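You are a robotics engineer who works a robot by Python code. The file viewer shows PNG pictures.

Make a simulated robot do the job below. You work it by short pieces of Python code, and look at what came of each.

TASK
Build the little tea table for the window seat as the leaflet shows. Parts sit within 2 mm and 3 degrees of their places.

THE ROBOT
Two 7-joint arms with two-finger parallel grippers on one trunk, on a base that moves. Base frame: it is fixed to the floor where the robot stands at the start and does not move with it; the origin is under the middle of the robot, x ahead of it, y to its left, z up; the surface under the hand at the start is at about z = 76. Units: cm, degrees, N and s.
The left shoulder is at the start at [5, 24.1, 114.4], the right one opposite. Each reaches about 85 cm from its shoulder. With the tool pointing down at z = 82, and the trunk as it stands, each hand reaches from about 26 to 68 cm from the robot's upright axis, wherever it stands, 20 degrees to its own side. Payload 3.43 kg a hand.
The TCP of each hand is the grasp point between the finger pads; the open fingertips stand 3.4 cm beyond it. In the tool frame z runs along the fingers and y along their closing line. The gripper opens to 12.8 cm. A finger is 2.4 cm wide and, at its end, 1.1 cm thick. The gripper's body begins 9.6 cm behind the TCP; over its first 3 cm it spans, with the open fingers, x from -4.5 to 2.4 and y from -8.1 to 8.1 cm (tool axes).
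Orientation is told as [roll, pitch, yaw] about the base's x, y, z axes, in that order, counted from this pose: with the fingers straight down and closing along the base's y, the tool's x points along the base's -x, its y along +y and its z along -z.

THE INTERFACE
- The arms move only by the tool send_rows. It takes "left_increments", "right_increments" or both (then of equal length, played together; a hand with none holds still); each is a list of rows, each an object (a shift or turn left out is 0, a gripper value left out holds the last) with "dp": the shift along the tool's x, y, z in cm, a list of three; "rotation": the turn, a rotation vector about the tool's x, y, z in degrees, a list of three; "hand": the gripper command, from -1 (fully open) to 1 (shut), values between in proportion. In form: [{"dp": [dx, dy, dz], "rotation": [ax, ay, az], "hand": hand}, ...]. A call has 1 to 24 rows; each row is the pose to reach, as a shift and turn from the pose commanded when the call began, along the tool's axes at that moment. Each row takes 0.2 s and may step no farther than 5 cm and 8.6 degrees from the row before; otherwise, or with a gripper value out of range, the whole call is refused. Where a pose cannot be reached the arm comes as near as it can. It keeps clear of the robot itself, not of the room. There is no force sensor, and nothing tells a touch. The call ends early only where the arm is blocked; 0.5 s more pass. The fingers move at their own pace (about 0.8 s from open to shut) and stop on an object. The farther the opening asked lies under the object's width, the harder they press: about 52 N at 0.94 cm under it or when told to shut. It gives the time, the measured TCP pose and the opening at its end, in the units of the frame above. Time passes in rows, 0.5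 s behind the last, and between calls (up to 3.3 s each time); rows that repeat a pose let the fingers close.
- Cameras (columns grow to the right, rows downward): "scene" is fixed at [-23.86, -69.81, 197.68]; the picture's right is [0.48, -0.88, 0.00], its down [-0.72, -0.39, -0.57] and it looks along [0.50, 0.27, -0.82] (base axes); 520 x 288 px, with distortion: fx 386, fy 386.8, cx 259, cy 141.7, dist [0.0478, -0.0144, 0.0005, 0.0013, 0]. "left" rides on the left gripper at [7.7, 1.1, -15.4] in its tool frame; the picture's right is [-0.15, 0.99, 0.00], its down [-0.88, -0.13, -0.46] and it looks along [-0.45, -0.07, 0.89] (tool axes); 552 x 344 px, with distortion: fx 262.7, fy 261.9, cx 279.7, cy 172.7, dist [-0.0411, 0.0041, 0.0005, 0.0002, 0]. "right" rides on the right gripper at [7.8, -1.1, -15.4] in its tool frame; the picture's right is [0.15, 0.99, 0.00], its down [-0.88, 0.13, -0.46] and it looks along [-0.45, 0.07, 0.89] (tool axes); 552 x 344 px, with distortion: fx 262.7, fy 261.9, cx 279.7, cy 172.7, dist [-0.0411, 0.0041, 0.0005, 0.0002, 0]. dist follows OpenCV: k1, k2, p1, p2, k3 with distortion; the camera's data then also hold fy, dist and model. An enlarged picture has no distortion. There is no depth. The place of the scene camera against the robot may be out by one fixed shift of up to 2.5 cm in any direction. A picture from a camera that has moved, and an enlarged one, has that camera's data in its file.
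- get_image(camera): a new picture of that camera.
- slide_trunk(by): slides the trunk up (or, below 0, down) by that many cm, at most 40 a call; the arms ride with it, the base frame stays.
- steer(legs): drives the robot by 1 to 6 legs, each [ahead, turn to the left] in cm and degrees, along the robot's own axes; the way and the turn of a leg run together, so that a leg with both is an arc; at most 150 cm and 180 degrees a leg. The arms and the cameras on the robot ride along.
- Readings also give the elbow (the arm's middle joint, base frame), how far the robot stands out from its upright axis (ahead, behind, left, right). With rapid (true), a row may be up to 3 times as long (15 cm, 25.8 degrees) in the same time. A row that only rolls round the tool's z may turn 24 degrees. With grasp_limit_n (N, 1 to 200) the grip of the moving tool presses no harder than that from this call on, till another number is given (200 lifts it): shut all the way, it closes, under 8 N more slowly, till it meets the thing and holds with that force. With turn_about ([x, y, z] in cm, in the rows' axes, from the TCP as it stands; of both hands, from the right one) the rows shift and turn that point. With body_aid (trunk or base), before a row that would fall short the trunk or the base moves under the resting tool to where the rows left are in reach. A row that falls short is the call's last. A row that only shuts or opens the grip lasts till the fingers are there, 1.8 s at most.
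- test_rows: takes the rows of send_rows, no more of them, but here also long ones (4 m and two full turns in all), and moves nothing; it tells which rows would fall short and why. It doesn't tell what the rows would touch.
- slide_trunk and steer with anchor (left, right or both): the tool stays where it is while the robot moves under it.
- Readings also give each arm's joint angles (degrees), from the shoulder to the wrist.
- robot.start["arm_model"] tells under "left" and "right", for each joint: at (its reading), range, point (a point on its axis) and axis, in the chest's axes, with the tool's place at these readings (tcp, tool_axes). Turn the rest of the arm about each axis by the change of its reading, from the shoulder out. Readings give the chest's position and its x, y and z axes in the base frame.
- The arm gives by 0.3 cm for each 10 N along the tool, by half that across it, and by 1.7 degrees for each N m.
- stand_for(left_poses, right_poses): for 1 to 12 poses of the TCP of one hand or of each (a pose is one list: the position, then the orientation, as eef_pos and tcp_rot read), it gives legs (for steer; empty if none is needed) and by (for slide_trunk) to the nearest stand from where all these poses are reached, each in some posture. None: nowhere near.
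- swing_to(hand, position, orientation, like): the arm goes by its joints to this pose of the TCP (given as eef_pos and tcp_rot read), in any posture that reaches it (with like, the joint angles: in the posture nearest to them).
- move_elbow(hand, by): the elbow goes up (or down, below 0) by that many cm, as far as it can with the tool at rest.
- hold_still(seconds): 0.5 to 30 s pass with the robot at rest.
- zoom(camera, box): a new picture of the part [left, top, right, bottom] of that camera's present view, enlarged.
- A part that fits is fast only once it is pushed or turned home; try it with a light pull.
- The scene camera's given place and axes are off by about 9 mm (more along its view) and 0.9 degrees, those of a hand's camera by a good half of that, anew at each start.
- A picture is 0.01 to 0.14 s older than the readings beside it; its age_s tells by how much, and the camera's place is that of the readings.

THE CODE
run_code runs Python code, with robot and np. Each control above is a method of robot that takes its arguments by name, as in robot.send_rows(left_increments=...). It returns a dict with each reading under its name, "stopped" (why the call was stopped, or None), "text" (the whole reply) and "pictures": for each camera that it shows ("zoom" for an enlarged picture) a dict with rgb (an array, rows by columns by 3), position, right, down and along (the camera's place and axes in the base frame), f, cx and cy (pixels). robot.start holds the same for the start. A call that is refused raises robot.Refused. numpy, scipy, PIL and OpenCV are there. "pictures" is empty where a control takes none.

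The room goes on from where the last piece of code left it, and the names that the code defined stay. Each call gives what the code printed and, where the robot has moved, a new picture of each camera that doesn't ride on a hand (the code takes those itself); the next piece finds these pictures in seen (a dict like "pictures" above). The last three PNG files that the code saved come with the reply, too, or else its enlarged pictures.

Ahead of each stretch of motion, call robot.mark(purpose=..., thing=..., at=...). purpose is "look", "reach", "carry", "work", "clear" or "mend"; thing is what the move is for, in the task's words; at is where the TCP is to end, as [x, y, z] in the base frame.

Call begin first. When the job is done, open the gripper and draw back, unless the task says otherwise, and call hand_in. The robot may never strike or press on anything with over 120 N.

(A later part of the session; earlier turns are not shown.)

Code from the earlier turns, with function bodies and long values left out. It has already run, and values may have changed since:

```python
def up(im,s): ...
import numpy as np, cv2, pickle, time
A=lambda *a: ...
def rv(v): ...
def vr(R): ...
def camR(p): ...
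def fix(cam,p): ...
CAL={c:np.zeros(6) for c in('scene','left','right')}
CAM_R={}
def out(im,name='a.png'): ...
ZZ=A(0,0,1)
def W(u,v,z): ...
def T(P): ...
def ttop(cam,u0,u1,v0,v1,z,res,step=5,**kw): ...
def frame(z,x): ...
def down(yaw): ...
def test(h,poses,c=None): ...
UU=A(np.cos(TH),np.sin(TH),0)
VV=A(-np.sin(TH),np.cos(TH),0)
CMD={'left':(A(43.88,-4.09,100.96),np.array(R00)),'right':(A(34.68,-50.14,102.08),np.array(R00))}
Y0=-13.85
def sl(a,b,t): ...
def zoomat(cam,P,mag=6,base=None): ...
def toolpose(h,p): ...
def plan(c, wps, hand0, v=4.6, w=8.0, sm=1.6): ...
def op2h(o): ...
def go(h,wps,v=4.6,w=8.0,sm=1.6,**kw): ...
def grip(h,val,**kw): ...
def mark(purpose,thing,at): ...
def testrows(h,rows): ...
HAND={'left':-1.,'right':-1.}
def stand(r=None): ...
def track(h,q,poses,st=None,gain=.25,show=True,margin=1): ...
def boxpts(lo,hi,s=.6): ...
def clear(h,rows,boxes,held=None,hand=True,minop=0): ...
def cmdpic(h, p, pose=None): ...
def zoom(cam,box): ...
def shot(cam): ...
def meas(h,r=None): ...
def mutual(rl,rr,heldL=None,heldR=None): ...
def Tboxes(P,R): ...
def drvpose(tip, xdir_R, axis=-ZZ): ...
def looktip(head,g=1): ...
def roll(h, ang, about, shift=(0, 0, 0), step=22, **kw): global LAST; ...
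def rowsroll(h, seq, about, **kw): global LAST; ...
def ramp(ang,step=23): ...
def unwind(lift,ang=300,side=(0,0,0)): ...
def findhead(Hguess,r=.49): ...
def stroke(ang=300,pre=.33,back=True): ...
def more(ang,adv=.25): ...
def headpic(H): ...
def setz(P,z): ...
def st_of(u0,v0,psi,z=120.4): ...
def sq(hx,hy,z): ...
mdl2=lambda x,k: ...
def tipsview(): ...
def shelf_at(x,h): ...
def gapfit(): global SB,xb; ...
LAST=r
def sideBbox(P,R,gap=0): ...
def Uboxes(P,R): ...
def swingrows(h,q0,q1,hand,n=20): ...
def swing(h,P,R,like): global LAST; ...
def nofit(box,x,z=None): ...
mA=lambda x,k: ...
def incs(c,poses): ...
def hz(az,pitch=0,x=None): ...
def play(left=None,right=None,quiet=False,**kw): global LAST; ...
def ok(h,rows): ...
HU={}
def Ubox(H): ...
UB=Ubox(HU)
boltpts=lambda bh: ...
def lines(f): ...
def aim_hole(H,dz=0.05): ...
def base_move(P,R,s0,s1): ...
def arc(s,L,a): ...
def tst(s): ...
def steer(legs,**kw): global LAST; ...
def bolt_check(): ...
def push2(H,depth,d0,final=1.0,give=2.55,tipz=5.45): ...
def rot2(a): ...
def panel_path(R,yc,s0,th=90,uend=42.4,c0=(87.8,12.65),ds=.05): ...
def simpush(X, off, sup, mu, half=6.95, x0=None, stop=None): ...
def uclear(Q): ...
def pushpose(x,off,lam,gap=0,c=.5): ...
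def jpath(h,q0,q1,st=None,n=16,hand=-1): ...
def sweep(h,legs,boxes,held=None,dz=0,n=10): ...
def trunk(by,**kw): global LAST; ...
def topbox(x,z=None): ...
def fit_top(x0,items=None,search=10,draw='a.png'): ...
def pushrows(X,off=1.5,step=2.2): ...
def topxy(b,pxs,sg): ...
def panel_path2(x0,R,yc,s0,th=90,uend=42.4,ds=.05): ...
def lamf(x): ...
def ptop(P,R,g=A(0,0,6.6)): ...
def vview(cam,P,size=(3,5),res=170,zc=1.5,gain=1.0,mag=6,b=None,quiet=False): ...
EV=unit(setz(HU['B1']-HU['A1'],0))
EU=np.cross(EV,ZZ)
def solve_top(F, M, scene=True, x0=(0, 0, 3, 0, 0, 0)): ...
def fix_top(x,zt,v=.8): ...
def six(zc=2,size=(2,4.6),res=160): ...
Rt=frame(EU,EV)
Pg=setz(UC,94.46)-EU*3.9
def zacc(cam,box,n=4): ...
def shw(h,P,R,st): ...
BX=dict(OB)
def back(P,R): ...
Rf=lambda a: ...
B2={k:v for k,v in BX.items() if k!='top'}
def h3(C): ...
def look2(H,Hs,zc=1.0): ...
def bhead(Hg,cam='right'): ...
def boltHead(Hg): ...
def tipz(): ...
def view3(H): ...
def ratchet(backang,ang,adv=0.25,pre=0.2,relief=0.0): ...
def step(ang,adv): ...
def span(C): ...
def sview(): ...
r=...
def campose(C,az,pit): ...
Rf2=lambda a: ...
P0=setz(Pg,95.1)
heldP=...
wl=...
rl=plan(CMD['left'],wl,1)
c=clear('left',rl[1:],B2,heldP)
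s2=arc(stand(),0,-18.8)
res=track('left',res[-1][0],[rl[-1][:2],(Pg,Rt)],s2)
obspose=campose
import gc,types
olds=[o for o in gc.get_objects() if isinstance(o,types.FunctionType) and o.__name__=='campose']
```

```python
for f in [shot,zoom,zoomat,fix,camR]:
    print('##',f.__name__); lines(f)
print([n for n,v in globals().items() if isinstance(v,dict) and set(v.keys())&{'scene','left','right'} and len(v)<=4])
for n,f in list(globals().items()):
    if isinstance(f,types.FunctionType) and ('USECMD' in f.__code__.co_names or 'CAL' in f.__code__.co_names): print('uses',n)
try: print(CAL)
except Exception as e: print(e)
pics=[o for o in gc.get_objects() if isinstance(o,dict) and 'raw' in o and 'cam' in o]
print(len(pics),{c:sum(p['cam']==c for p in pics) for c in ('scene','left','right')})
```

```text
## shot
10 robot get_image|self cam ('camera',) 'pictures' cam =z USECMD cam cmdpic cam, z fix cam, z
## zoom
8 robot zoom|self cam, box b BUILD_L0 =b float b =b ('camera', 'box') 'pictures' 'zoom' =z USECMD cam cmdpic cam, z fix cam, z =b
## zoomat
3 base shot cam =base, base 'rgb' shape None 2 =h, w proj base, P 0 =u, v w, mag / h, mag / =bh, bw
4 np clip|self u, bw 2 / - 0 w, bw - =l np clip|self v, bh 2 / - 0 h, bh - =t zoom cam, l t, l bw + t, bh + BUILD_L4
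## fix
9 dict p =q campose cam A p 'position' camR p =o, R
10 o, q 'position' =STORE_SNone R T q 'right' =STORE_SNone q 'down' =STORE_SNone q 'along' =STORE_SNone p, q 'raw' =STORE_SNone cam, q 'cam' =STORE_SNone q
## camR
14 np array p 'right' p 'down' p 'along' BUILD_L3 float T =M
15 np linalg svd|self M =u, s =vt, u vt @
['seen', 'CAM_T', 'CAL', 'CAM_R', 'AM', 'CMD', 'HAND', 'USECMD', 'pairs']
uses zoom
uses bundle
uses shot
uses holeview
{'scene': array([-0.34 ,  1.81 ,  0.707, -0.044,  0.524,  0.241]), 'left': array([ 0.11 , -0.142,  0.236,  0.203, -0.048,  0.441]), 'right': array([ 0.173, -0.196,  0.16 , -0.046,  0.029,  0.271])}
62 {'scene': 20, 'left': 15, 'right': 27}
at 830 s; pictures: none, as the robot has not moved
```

```python
for cam in ('scene','left','right'):
    for p in [p for p in pics if p['cam']==cam][-2:]:
        raw=p['raw']; o0=A(raw['position']); R0=camR(raw); o1=A(p['position']); R1=A([p['right'],p['down'],p['along']]).T
        print(cam,'world dt',np.round(o1-o0,3),'cam dt',np.round(R0.T@(o1-o0),3),'world rot',np.round(vr(R1@R0.T),3),'cam rot',np.round(vr(R0.T@R1),3))
        if cam!='scene':
            Rtool=R0@CAM_R[cam].T; print('    tool dt',np.round(Rtool.T@(o1-o0),3),'tool rot',np.round(vr(Rtool.T@R1@R0.T@Rtool),3))
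lines(cmdpic)
```

```text
scene world dt [-1.122 -0.221 -1.608] cam dt [-0.34   1.81   0.707] world rot [-0.281 -0.102 -0.496] cam rot [-0.044  0.524  0.241]
scene world dt [-1.122 -0.221 -1.608] cam dt [-0.34   1.81   0.707] world rot [-0.281 -0.102 -0.496] cam rot [-0.044  0.524  0.241]
left world dt [ 0.257 -0.121  0.076] cam dt [ 0.075 -0.132  0.252] world rot [ 0.231 -0.403  0.197] cam rot [0.234 0.048 0.445]
    tool dt [-0.008  0.075  0.285] tool rot [-0.277  0.195  0.374]
left world dt [ 0.265 -0.076 -0.109] cam dt [ 0.11  -0.142  0.236] world rot [ 0.451  0.068 -0.174] cam rot [ 0.203 -0.048  0.441]
    tool dt [0.003 0.111 0.275] tool rot [-0.186  0.178  0.415]
right world dt [-0.019  0.2   -0.231] cam dt [ 0.173 -0.196  0.16 ] world rot [ 0.117 -0.105 -0.228] cam rot [-0.046  0.029  0.271]
    tool dt [0.126 0.156 0.231] tool rot [-0.154 -0.024  0.228]
right world dt [-0.019  0.2   -0.231] cam dt [ 0.173 -0.196  0.16 ] world rot [ 0.117 -0.105 -0.228] cam rot [-0.046  0.029  0.271]
    tool dt [0.126 0.156 0.231] tool rot [-0.154 -0.024  0.228]
4 pose CMD h =P, R dict p get|self 'raw' p =raw, R CAM_R h @ =Rc
5 P, R CAM_T h @ + raw 'position' =STORE_SNone Rc T raw 'right' =STORE_SNone raw 'down' =STORE_SNone raw 'along' =STORE_SNone fix h, raw
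at 830 s; pictures: none, as the robot has not moved
```

```python
def campose(cam,o,R):
    c=CAL[cam]; return o+R@c[:3], R@rv(c[3:])
st=stand()
for L_,a_ in [(0,-8),(0,-17.2),(-4,-17.2),(-8,-17.2)]:
    s2=arc(st,L_,a_)
    poses=[base_move(*CMD['left'],arc(st,L_*t,a_*t),st) for t in (0.25,0.5,0.75,1)]+[base_move(Pg,Rt,s2,st)]
    print((L_,a_),tst(s2),test('left',poses)[:260])
print(test('left',[(setz(Pg,98),Rt),(Pg,Rt),(Pg-ZZ,Rt)]))
```

```text
(0, -8) [8.4 1.7 9.2] every row is in reach
(0, -17.2) [ 8.4  1.7 -0. ] every row is in reach
(-4, -17.2) [ 4.5  1.1 -0. ] every row is in reach
(-8, -17.2) [ 0.5  0.5 -0. ] every row is in reach
every row is in reach
at 830 s; pictures: scene
```

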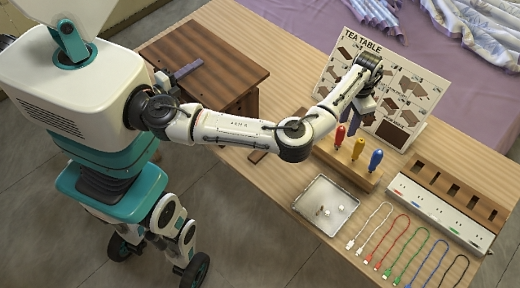

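```python
print(sweep('right',[[-3,-17.2]],BX))
r=steer([[-3,-17.2]],anchor='left'); print(r['text'][-200:])
print(LAST['left_joint angles'],LAST['right_joint angles'])
```

```text
{'drivers': (2.11, 0)}
stopped None stand [5.5 1.2 0. ] 123.3 L [ 49.3   5.9 100.7] R [ 45.4 -61.9 101.7]
ot x, y, heading: [5.62, 0.08, -14.0]
stands out: [47.4, 28.0, 39.7, 69.4]
chest position: [5.62, -0.15, 123.29]
chest axes: [[0.9711, -0.2388, -0.0009], [0.2388, 0.9711, 0.0], [0.0009, -0.0002, 1.0]]
[13.0, 20.9, -69.6, 121.9, -65.3, -74.6, -16.2] [100.6, 81.6, -98.6, 68.6, 90.9, -92.7, 33.6]
at 834 s; pictures: scene
```

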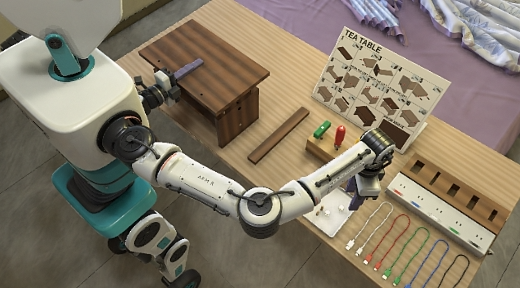

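```python
r=shot('right'); out(up(r['rgb'],2),'a.png')
out(ttop('right',43,56,-63,-50,77.4,70,step=1),'b.png')
ims=[]
for k in ('A0','A1','A2'):
    acc=0
    for j in range(3):
        b,_=vview('scene',HU[k],size=(3,4),res=130,zc=0.5,gain=2.0,quiet=True); acc=acc+b.astype(float)
    ims.append((acc/3).astype(np.uint8))
out(np.hstack(ims),'c.png')
```

```text
at 834 s; pictures: a.png, b.png, c.png
```

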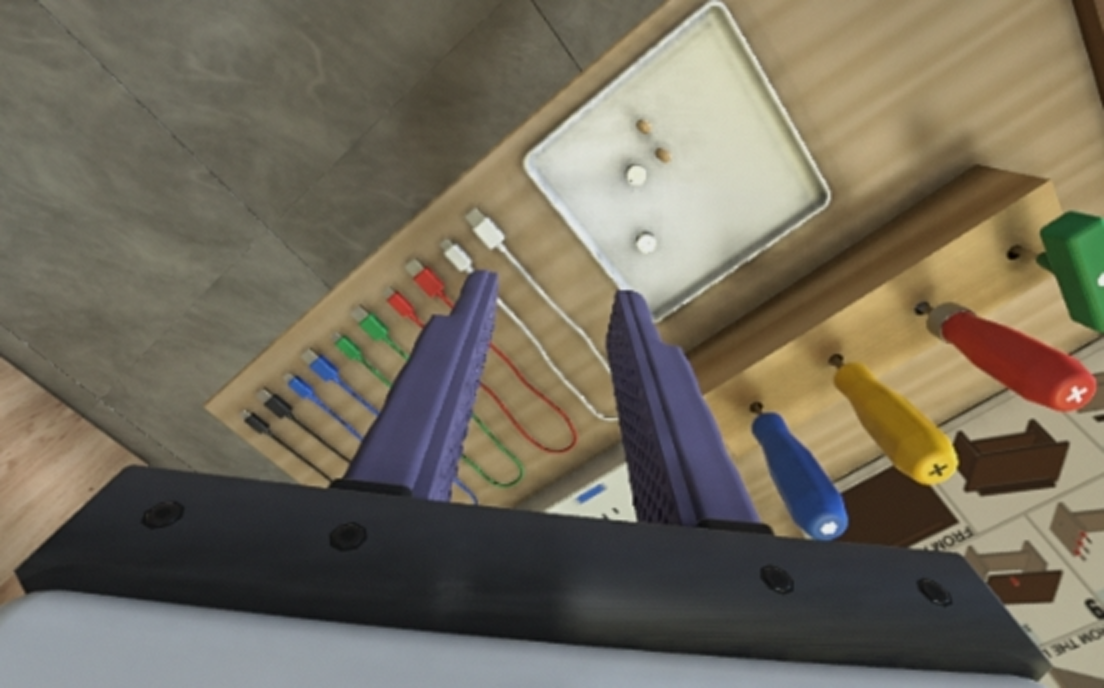

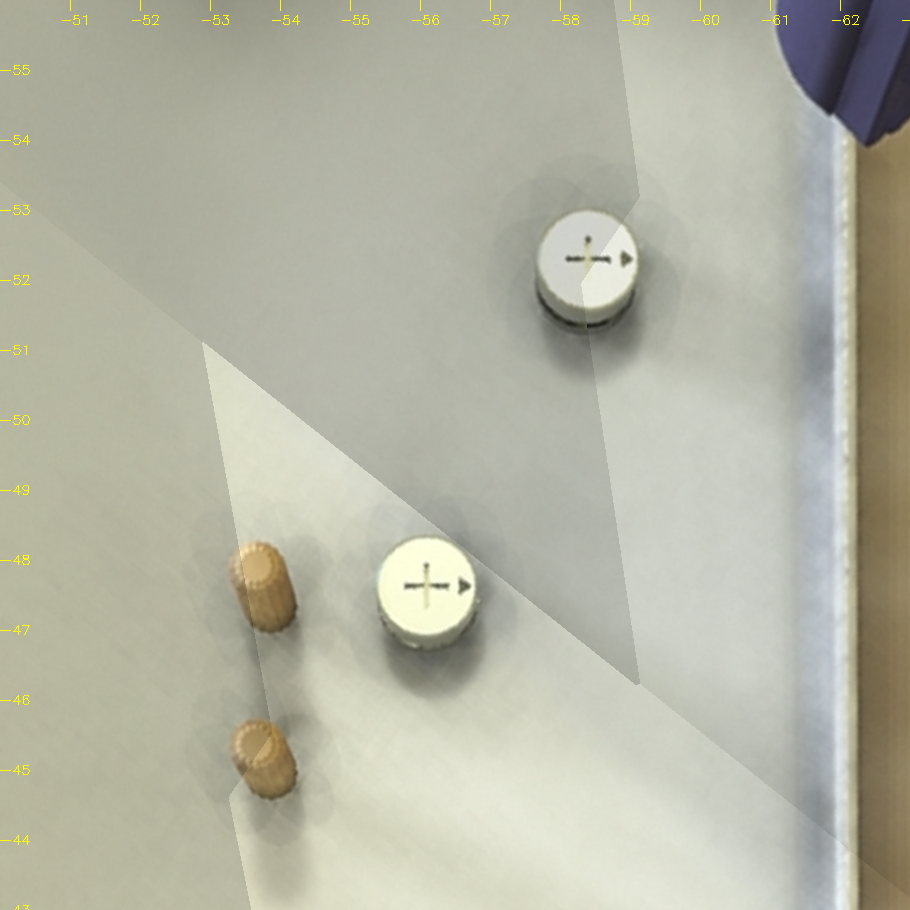

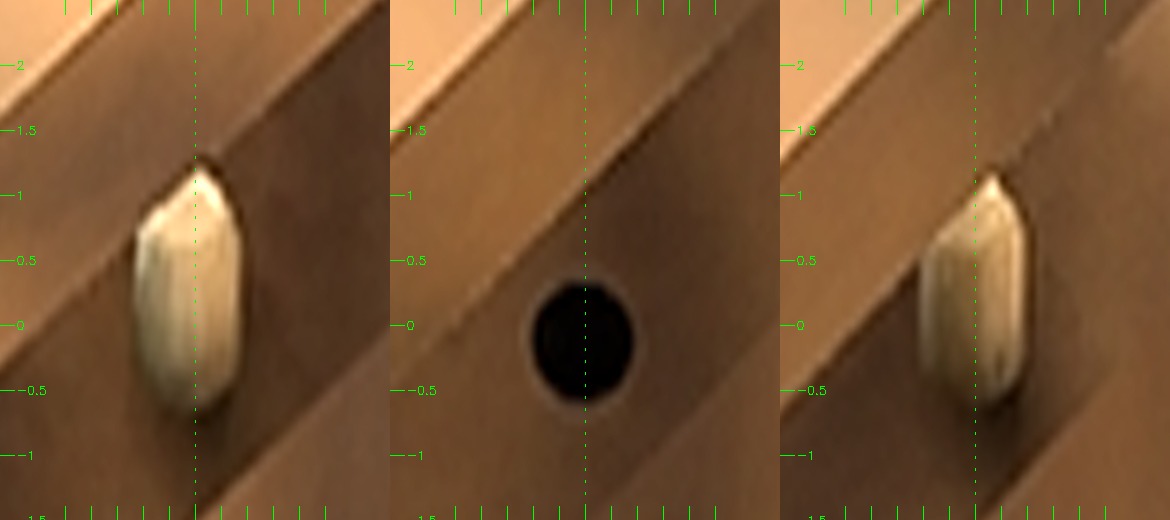

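```python
C0=W(52.3,-58.38,77.4)
RC=frame(-ZZ,VV)
Ph=setz(C0,83.0)
rr=plan(CMD['right'],[(setz(C0-UU*1.5,92),sl(CMD['right'][1],RC,.8),op2h(2.8)),(Ph,RC,op2h(2.6),3.5)],HAND['right'])
BX['top']=ptop(*meas('left'),A([0,0,3.9])); BX.pop('boltA'); BX.pop('boltB')
c=clear('right',rr,BX); print(len(rr),c)
res=track('right',LAST['right_joint angles'],[r[:2] for r in rr[3::4]]+[rr[-1][:2]],stand())
if ok('right',rr) and min(v[0] for v in c.values())>1.0:
    mark('reach','cam lock in the tray',Ph)
    play(right=rr)
    out(ttop('right',49.5,55.5,-61.5,-55.5,77.4,130,step=1),'b.png')
```

```text
9 {'table': (3.62, 8), 'rack': (7.1, 8), 'drivers': (4.2, 8), 'tray': (2.37, 8)}
[ 49 -59  95] [  91   75 -101   65   94  -81   61] elb [ 15 -54   0] 
[ 52 -58  84] [  75   63 -101   51  101  -67   75] elb [ 20 -51  -4] 
[ 52 -58  83] [  73   62 -100   48  101  -66   75] elb [ 21 -51  -5] 
right T [ 52.41 -58.35  83.16] err(uvz) [0.11 0.03 0.16] rot [-0.1 -0.1 -0.1] open 2.7 q [76, 62, -104, 48, 103, -66, 75]
at 836 s; pictures: scene, b.png
```

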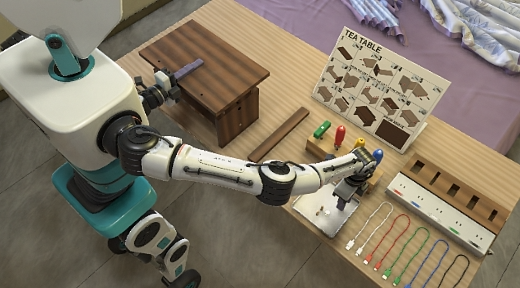

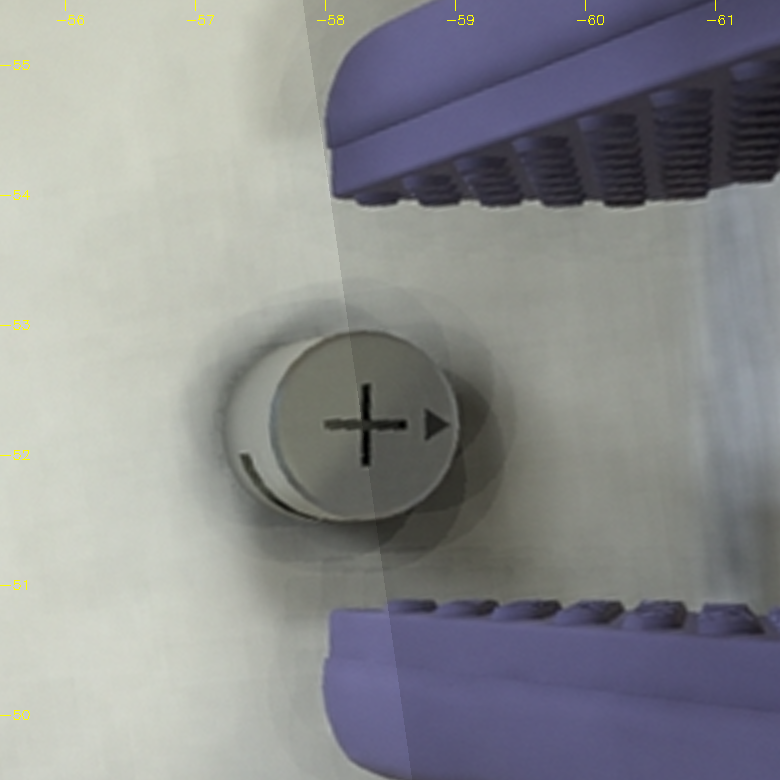

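```python
e=meas('right')[0]-CMD['right'][0]
Pk=W(52.22,-58.31,80.22)-e
mark('reach','cam lock in the tray',Pk)
go('right',[(Pk+ZZ*0.8,RC,op2h(2.3),1.6),(Pk,RC,op2h(2.2),0.7)])
out(ttop('right',49.5,55.5,-61.5,-55.5,77.4,130,step=1),'b.png')
b,_=vview('scene',W(52.22,-58.31,76.15),size=(5,5),res=130,zc=1.5,gain=1.2); out(b,'a.png')
```

```text
right T [ 52.34 -58.37  80.3 ] err(uvz) [ 0.16 -0.04  0.23] rot [-0.   0.2  0.2] open 2.31 q [71, 58, -103, 43, 105, -63, 72]
scene right of picture = [ 0.25 -0.97  0.  ] elev 62.8
at 837 s; pictures: scene, b.png, a.png
```

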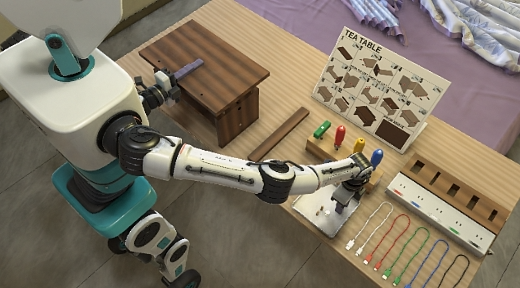

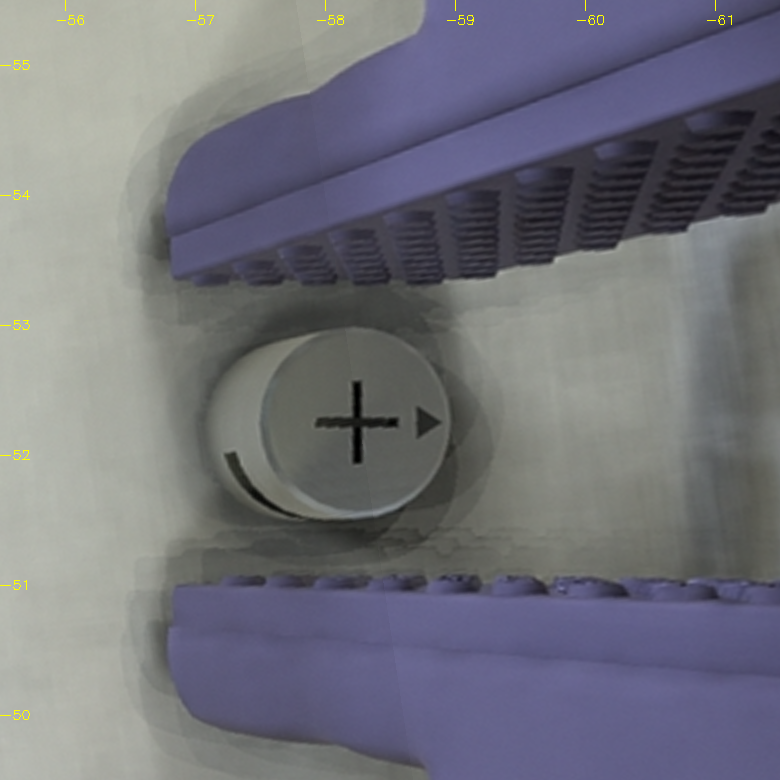

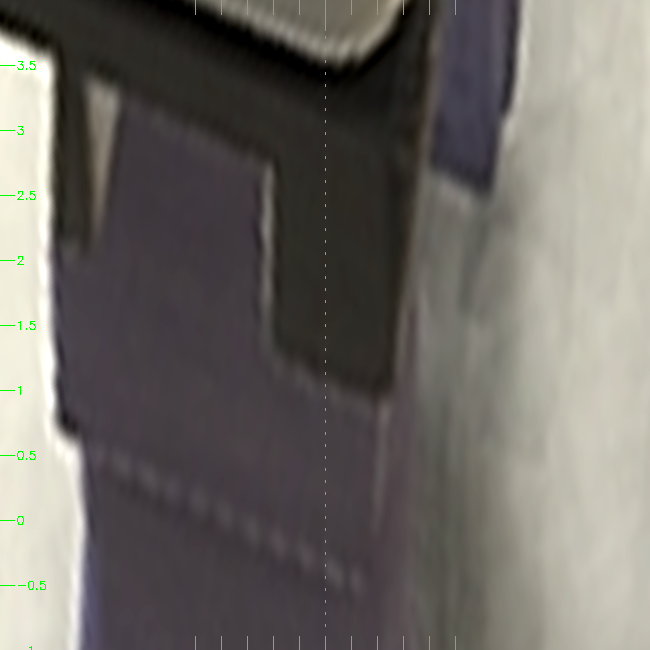

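```python
r=grip('right',1)
Pc,Rc=CMD['right']
Po,Ro=obspose(W(41,-45,90.5),76,6)
print(T(Po))
RV=frame(-ZZ,-EV)
wps=[(Pc+ZZ*3.5,Rc,1,2.5),(W(51,-48,90),Rc@rv([0,0,-45])),(W(50,-38,95),hz(70,75,x=UU)),(W(48,-31,97),hz(76,40,x=UU*0.5-VV*0.7-ZZ*0.6)),(Po,Ro)]
rr=plan(CMD['right'],wps,1,w=8.4)
heldC=boxpts([-0.72,-0.72,2.8],[0.72,0.72,4.1],0.3)
c=clear('right',rr[1:],BX,heldC); print(len(rr),c,testrows('right',rr))
res=track('right',LAST['right_joint angles'],[r[:2] for r in rr[2::3]]+[rr[-1][:2]],stand())
```

```text
right T [ 52.39 -58.35  80.25] err(uvz) [ 0.21 -0.03  0.18] rot [0.1 0.3 0.3] open 1.24 q [71, 58, -103, 43, 105, -63, 72]
[ 43.835 -29.082  96.648]
40 {'table': (2.75, 0), 'drivers': (3.79, 3), 'tray': (1.5, 0)} right hand would fall short: row 12, 13, 14, 15, 16, 17, 18, 19, 20 (row 12: joint 6, 7 at its end (1 is at the shoulder); short by 1.4 cm and 15.0 degrees; another posture of the arm reaches the last pose; with body_aid the robot looks for a place from which the rows are in reach)
[ 52 -57  84] [  77   65 -102   56   99  -67   74] elb [ 20 -51  -4] 
[ 51 -51  88] [  81   70 -100   74   92  -72   63] elb [ 17 -53  -2] 
[ 51 -47  90] [ 83  71 -98  82  91 -76  67] elb [ 17 -53  -2] 
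[ 51 -45  91] [ 83  70 -96  82  94 -79  92] elb [ 17 -53  -2] 
[ 51 -44  92] [ 82  71 -94  84  97 -79 117] elb [ 17 -53  -2] 
[ 50 -42  93] [ 82  72 -92  87  99 -78 142] elb [ 16 -53  -2] 
[ 50 -40  94] [ 82  74 -91  92 100 -76 169] elb [ 15 -53  -2] 
[ 50 -38  95] [ 88  76 -98  97 101 -71 171] elb [ 14 -54  -1] ERR 13.4
[ 49 -36  96] [ 103   76 -117   93  118  -67  171] elb [ 14 -54   1] ERR 19.5
[ 49 -33  96] [ 136   72 -146   98  141  -54  171] elb [ 14 -53   7] ERR 31.8
[ 48 -31  97] [ 139   82 -146  103  141  -52  171] elb [ 10 -55   3] ERR 41.6
[ 46 -30  97] [ 112   72 -146   84  163  -67  171] elb [ 16 -53   3] ERR 32.5
[ 44 -29  97] [  70   66 -126   58  163 -104  171] elb [ 18 -52  -6] ERR 35.1
[ 44 -29  97] [  64   67 -119   59  163 -104  171] elb [ 17 -52  -7] ERR 35.3
at 838 s; pictures: scene
```

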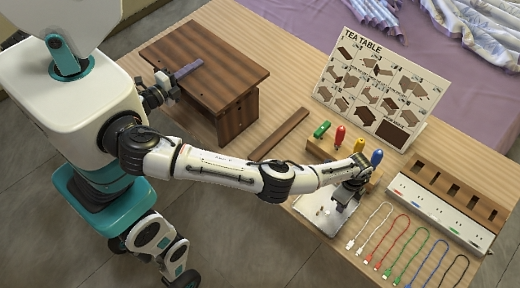

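```python
wps=[(Pc+ZZ*3.5,Rc@rv([0,0,-5]),1,2.5),(W(51,-48,90),Rc@rv([0,0,-50])),(W(51,-38,94),hz(76,70)@rv([0,0,65])),(W(48,-32,96.5),hz(76,38)@rv([0,0,25])),(Po,Ro)]
rr=plan(CMD['right'],wps,1,w=8.4)
c=clear('right',rr[1:],BX,heldC); print(len(rr),c,testrows('right',rr))
res=track('right',LAST['right_joint angles'],[r[:2] for r in rr[2::3]]+[rr[-1][:2]],stand())
```

```text
26 {'table': (2.77, 0), 'drivers': (3.66, 2), 'tray': (1.52, 0)} every row is in reach
[ 52 -57  84] [  77   65 -102   56   99  -67   69] elb [ 19 -51  -4] 
[ 51 -51  88] [ 81  70 -99  74  92 -72  58] elb [ 17 -53  -2] 
[ 51 -46  91] [ 82  73 -96  86  92 -73  42] elb [ 16 -53  -2] 
[ 51 -41  93] [ 80  76 -92  91  99 -71  19] elb [ 15 -54  -2] 
[ 51 -37  94] [ 78  78 -89  94 108 -67  -6] elb [ 13 -54  -2] 
[ 49 -34  96] [ 70  83 -86  96 126 -58 -38] elb [ 10 -55  -2] 
[ 47 -32  97] [ 62  85 -85  95 149 -57 -76] elb [  9 -55  -2] 
[ 45 -30  97] [  36   84  -70   90  163  -64 -116] elb [  9 -55  -4] ERR 7.4
[ 44 -29  97] [   5   77  -36   87  163  -70 -121] elb [  7 -54  -8] ERR 5.6
at 838 s; pictures: scene
```

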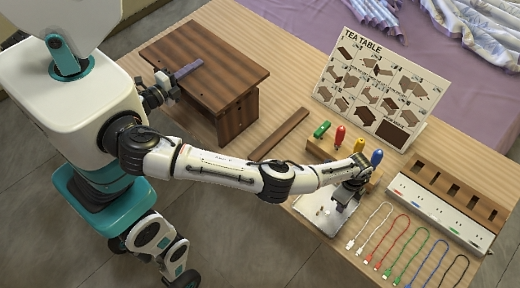

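```python
eL=meas('left')[0]-CMD['left'][0]
Pl_=setz(Pg,97.45)
rl=[CMD['left']+(1,)]*17+plan(CMD['left'],[(Pl_,Rt,1,0.6)],1)
print(len(rl),mutual(rl,rr,heldP,heldC))
if ok('left',rl) and ok('right',rr):
    mark('carry','top',Pl_)
    play(left=rl,right=rr)
    r=shot('right'); out(up(r['rgb'],2),'b.png')
    F=six(zc=1.5,size=(2,4.6),res=160)
```

```text
24 (np.float64(10.9), 25)
left T [49.32  5.9  97.68] err(uvz) [0.07 0.01 0.23] rot [-0.2  0.2 -0.2] open 1.81 q [11, 22, -70, 117, -69, -73, -10]
right T [ 43.77 -29.12  96.9 ] err(uvz) [-0.06 -0.04  0.25] rot [ 0.   0.1 -0.3] open 1.24 q [-7, 72, -19, 88, 164, -70, -115]
at 846 s; pictures: scene, b.png, a.png
```

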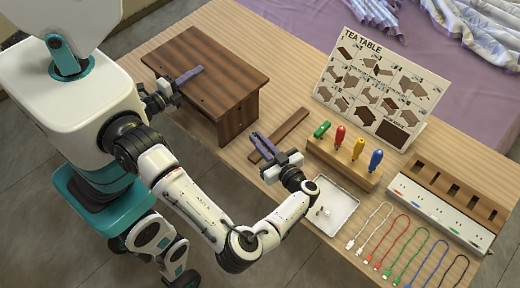

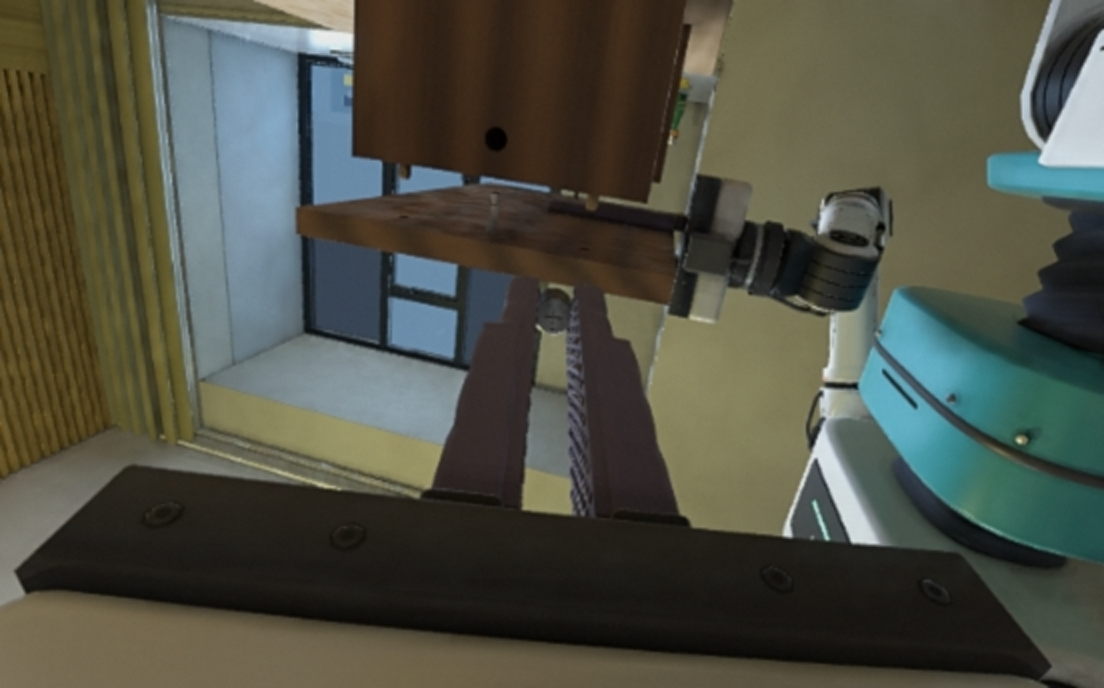

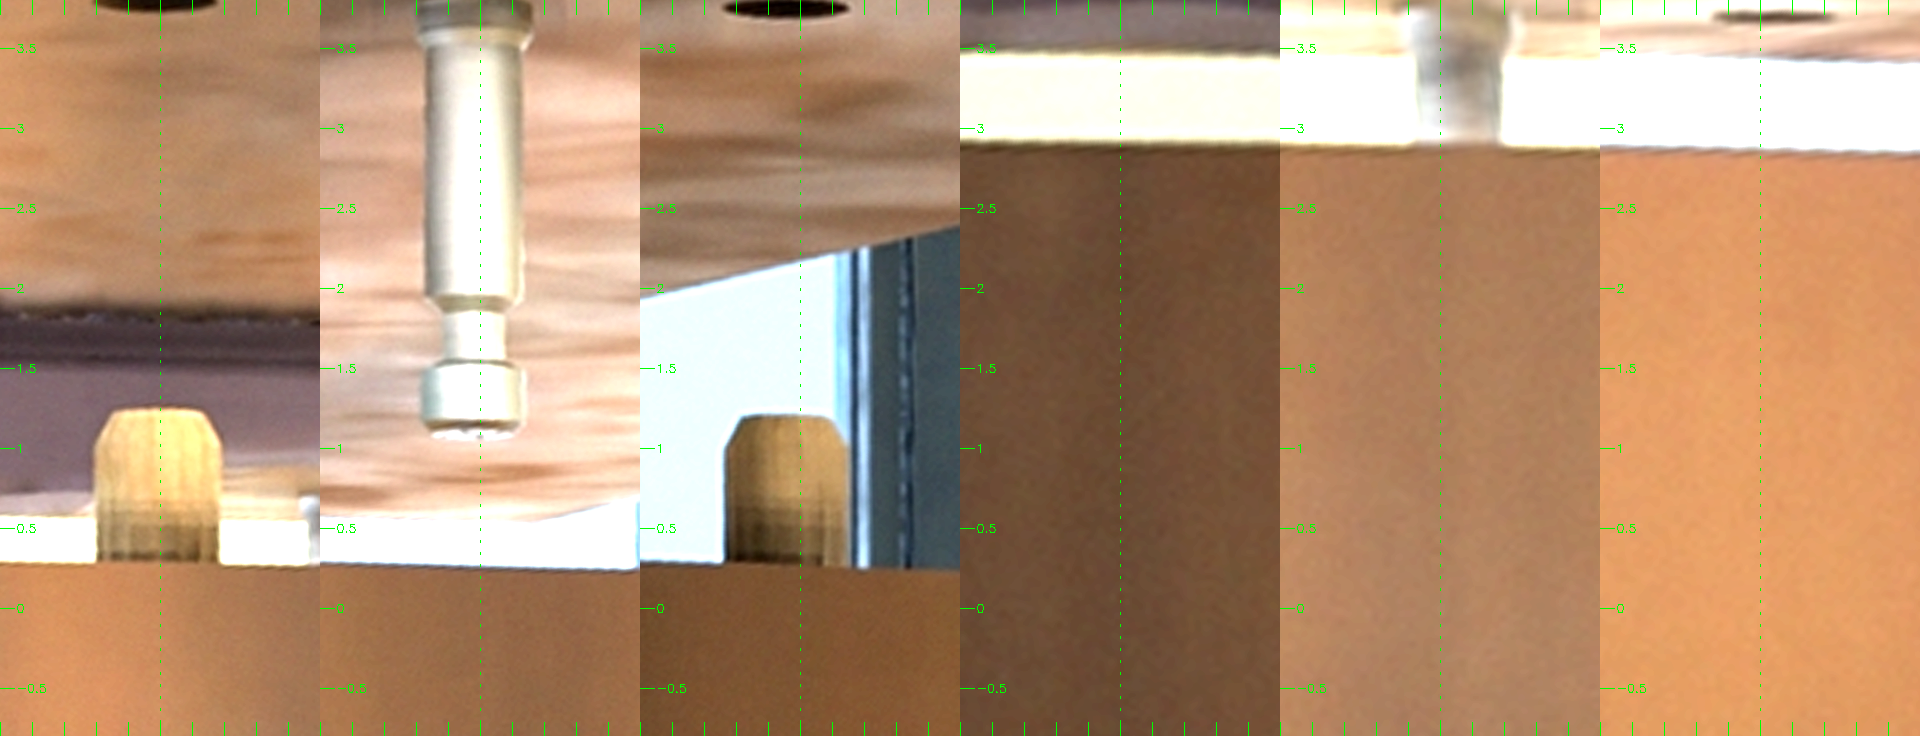

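```python
print({k:[np.round(T(b[0]),2),np.round(b[2],2)] for k,b in UB.items()})
ims=[]
for k,sv in (('A',-1),('B',-1)):
    c,R,hf=UB[k]
    hu=max(abs(R.T@EU)*hf); hv=max(abs(R.T@EV)*hf)
    Q=setz(c-EU*hu+EV*hv*sv,93.15); print(k,hu,hv,np.round(T(Q),2))
    im,ex=vview('right',Q,size=(4,4),res=160,zc=0,gain=2.0); ims.append(im)
out(np.hstack(ims),'a.png')
```

```text
{'A': [array([ 52.76, -10.76,  84.55]), array([9.96, 0.9 , 8.6 ])], 'B': [array([53.54, 22.35, 84.55]), array([9.96, 0.9 , 8.6 ])], 'sh': [array([53.15,  5.8 , 81.35]), array([ 6.96, 15.66,  0.9 ])]}
A 9.959999667042583 0.8999999699134864 [ 42.78 -11.42  93.15]
right right of picture = [ 1.   -0.06  0.  ] elev -4.2
B 9.959999667042583 0.8999999699134864 [43.56 21.69 93.15]
right right of picture = [ 1.   -0.04  0.  ] elev -2.1
at 846 s; pictures: a.png
```

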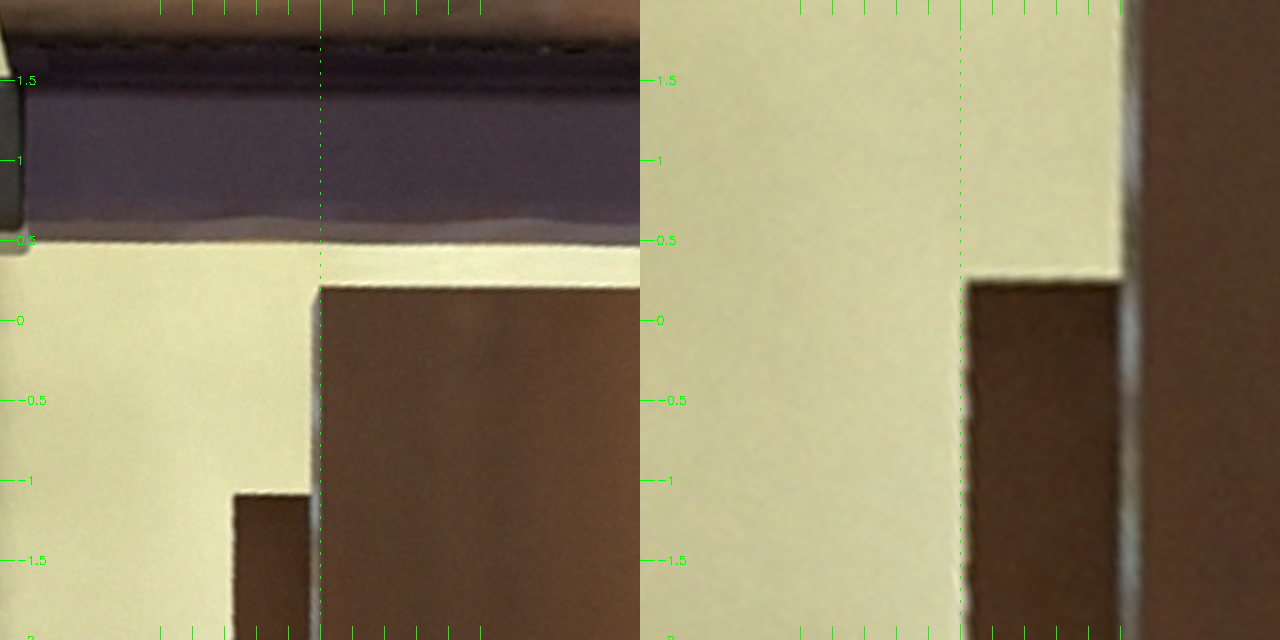

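```python
Pc,Rc=CMD['left']; Q=rv([0,0,0.12]); Pc=HU['A1']+Q@(Pc-HU['A1']); Rc=Q@Rc
mark('work','top, onto the cam bolts and dowels',Pc-ZZ*1.5)
go('left',[(Pc-ZZ*1.5,Rc,1,0.35)])
F=six(zc=1.5,size=(2,4.6),res=160)
```

```text
left T [49.12  5.92 96.17] err(uvz) [-0.09  0.04  0.22] rot [ 0.1 -0.  -0.3] open 1.81 q [11, 22, -71, 115, -70, -72, -8]
at 848 s; pictures: scene, a.png
```

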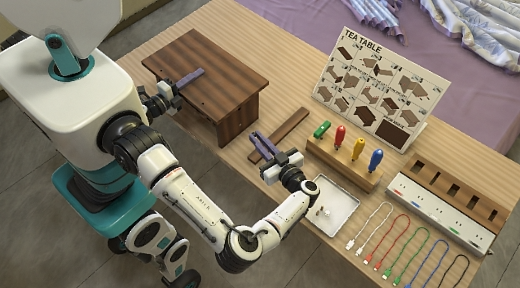

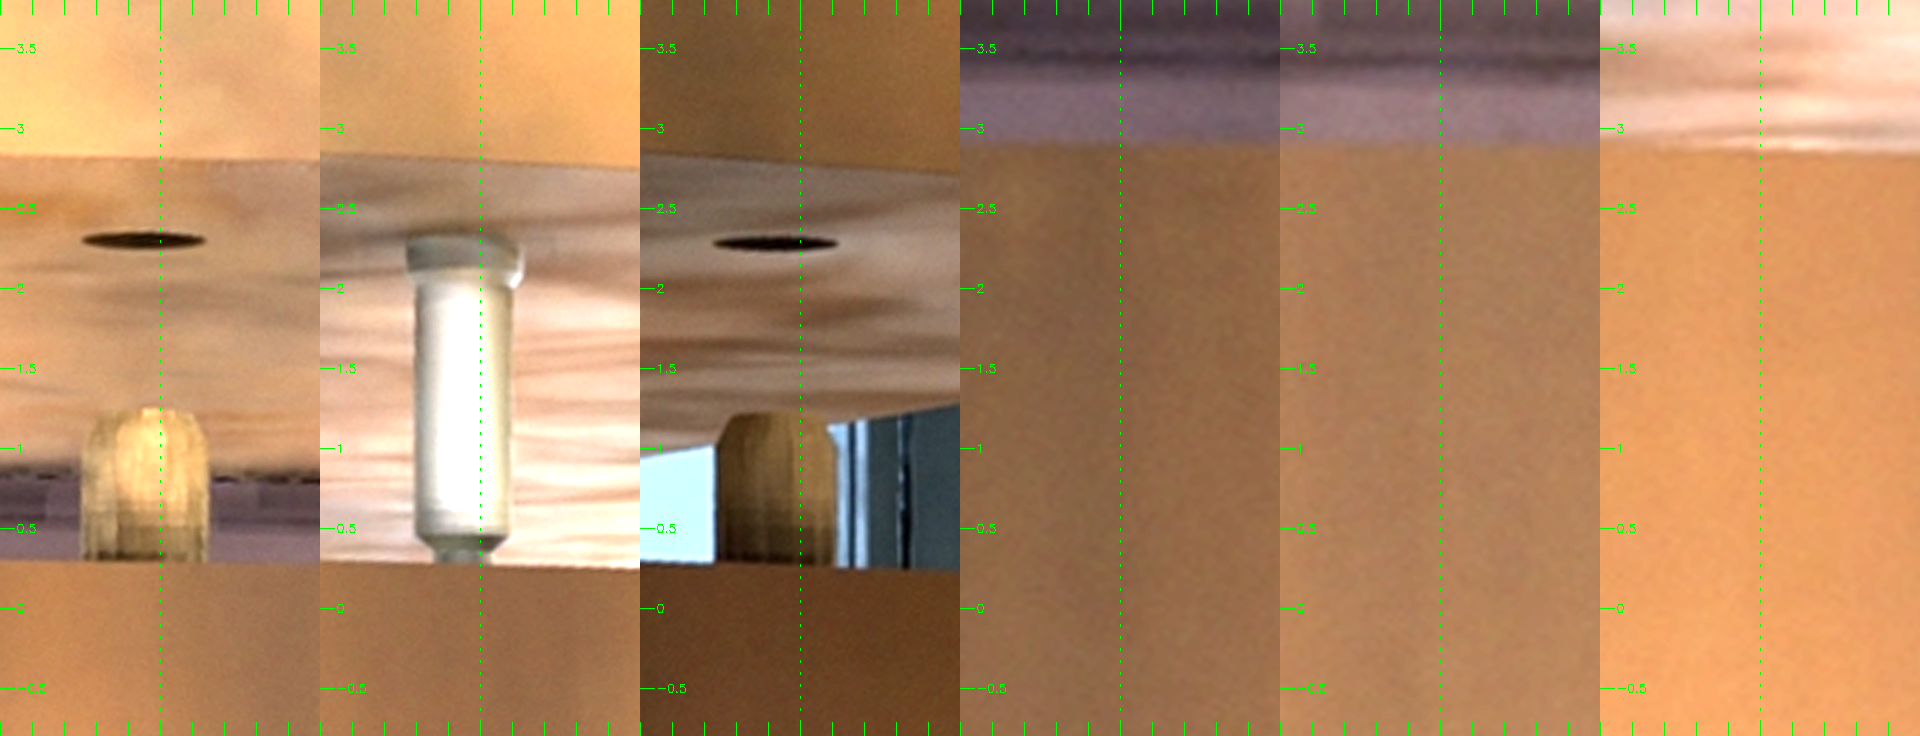

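```python
Pc,Rc=CMD['left']
go('left',[(Pc-ZZ*1.3,Rc,1,0.5),(Pc-ZZ*2.9,Rc,1,0.4)])
def gapview(name='a.png'):
    b=shot('right'); ims=[]
    for du in (-8.5,0,8.5):
        Q=setz(HU['A1']+EU*du-EV*0.9,93.15)
        ims.append(vview('right',Q,size=(3.6,4),res=150,zc=0.3,gain=2.6,b=b,quiet=True)[0])
    out(np.hstack(ims),name)
gapview()
r=shot('right'); out(up(r['rgb'],2),'b.png')
```

```text
left T [49.22  5.76 94.66] err(uvz) [ 0.01 -0.12  1.61] rot [ 0.1 -0.1 -0.3] open 1.81 q [11, 22, -72, 112, -72, -72, -4]
at 849 s; pictures: scene, a.png, b.png
```

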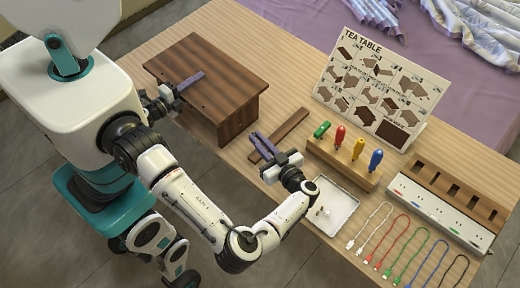

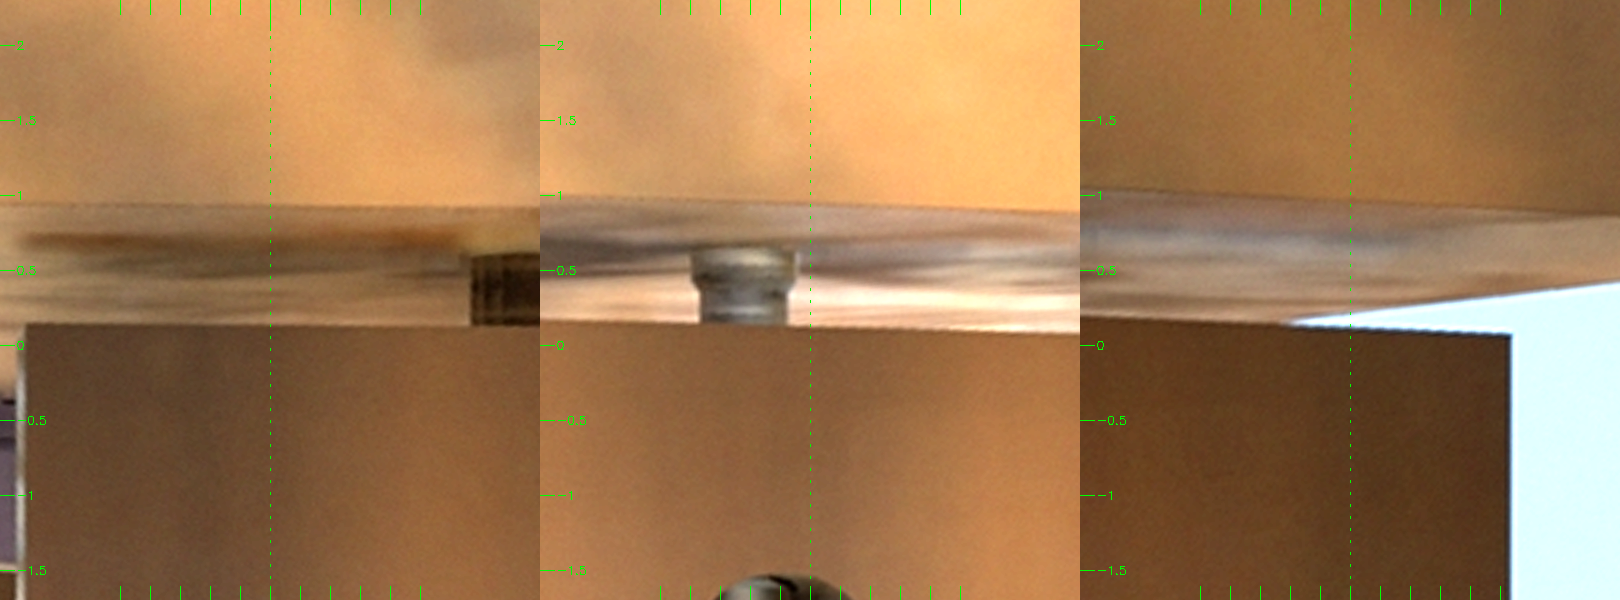

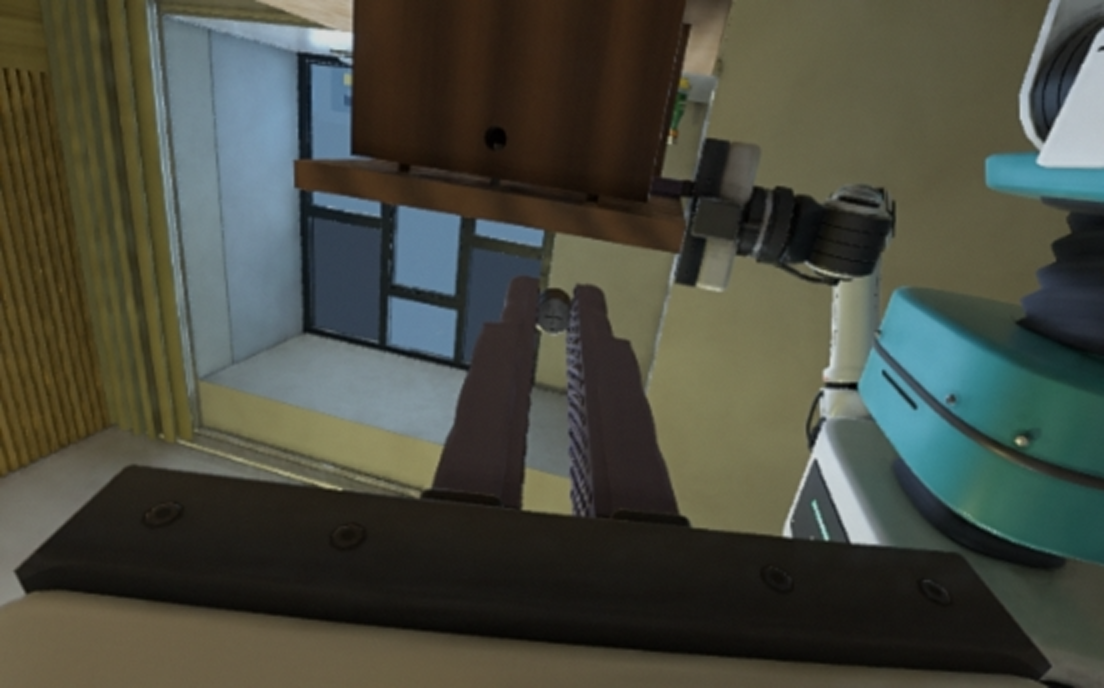

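```python
Pm,Rm=meas('left')
BX['top']=ptop(Pm,Rm,A([0,0,3.9]))
P0=setz(Pg,Pm[2]-0.2)
def Ry(a): return rv([0,0,a])@Rt
RVL=down(Y0-90)
print(np.round(T(RVL[:,0]),2))
o=op2h(3.4)
cands={
'a':[(P0,Rt,o,1.5),(W(43,10,94.5),Ry(-12),o),(W(36.5,14,94.5),Ry(-25),o),(W(36.5,17,99.5),Ry(-30),o),(W(41,22,102),Ry(-35)@rv([-15,0,0]),1),(W(53,22.3,102),RVL,1)],
'b':[(P0,Rt,o,1.5),(W(43,12,94.5),Ry(-20),o),(W(37,16,94.5),Ry(-40),o),(W(37,18,100),Ry(-45),o),(W(44,22,103),Ry(-45)@rv([20,0,0]),1),(W(53,22.3,102),RVL,1)],
'c':[(P0,Rt,o,1.5),(W(43,14,94.5),Ry(-15),o),(W(37,22,94.5),Ry(-30),o),(W(37,27,100),Ry(-35),o),(W(46,30,103),Ry(-35)@rv([25,0,0]),1),(W(53,22.3,102),RVL,1)]}
for k,w in cands.items():
    rl=plan(CMD['left'],w,1)
    print(k,len(rl),clear('left',rl[2:],BX),testrows('left',rl)[:230])
```

```text
[-0.  1.  0.]
a 23 {'B': (5.16, 17), 'pinsB': (4.12, 17), 'top': (0.11, 2)} left hand would fall short: row 4, 5, 6, 13, 14, 15, 16, 17, 18, 19, 20, 21, 22, 23 (row 4: the arm would meet the robot's body; short by 2.9 cm and 5.0 degrees; another posture of the arm reaches the last pose; with body_aid the 
b 22 {'B': (5.38, 17), 'pinsB': (4.34, 17), 'top': (0.13, 4)} every row is in reach
c 21 {'B': (2.38, 3), 'pinsB': (4.39, 17), 'top': (0.08, 4)} every row is in reach
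at 849 s; pictures: scene
```

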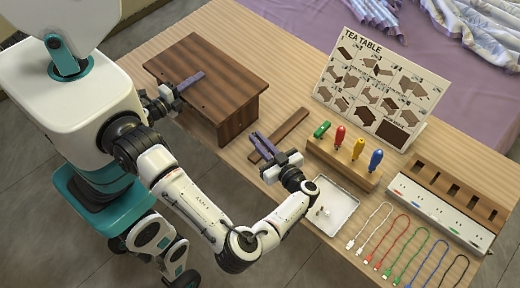

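```python
bz=0.45; o=op2h(4.2); zq=Pm[2]-bz
P0=setz(CMD['left'][0],zq)
PLp=setz(HU['B1'],100.2)
w=[(P0,CMD['left'][1],1,1.5)]
r0=plan(CMD['left'],w,1)+[(P0,CMD['left'][1],o)]
w=[(W(43,12,zq),Ry(-20),o),(W(36.5,16.5,zq),Ry(-40),o),(W(36.5,18,100),Ry(-45),o),(W(44,22,103),Ry(-45)@rv([25,0,0]),1),(PLp+ZZ*1.2,RVL,1),(PLp,RVL,1,1.5)]
rl=plan((P0,CMD['left'][1]),w,o)
chk=[(p+ZZ*bz,R,h) for p,R,h in rl]
c=clear('left',chk,BX); print(len(rl),c,[clear('left',[x],{'top':BX['top']}).get('top',(9,))[0] for x in chk])
if ok('left',r0+rl) and min(v[0] for v in c.values())>0.4:
    mark('clear','top',rl[8][0])
    play(left=r0[:-1],quiet=True); grip('left',o)
    mark('reach','top, left end, to press it home',PLp)
    play(left=rl)
    gapview()
```

```text
22 {'B': (4.1, 21), 'pinsB': (3.05, 21), 'top': (0.51, 5)} [1.18, 1.18, 1.18, 1.18, 1.18, 0.51, 1.02, 3.09, 4.29, 5.15, 5.15, 4.73, 4.32, 3.95, 3.64, 3.38, 3.18, 3.04, 2.96, 2.81, 2.19, 1.72]
left T [49.15  5.9  94.28] err(uvz) [-0.07  0.01  0.12] rot [0.  0.  0.1] open 4.16 q [11, 22, -72, 111, -72, -72, -4]
left T [ 53.48  22.25 100.22] err(uvz) [-0.05 -0.08  0.02] rot [-0.2 -0.1  0.3] open 0.01 q [110, 40, -117, 97, -76, 75, 142]
at 858 s; pictures: scene, a.png
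```

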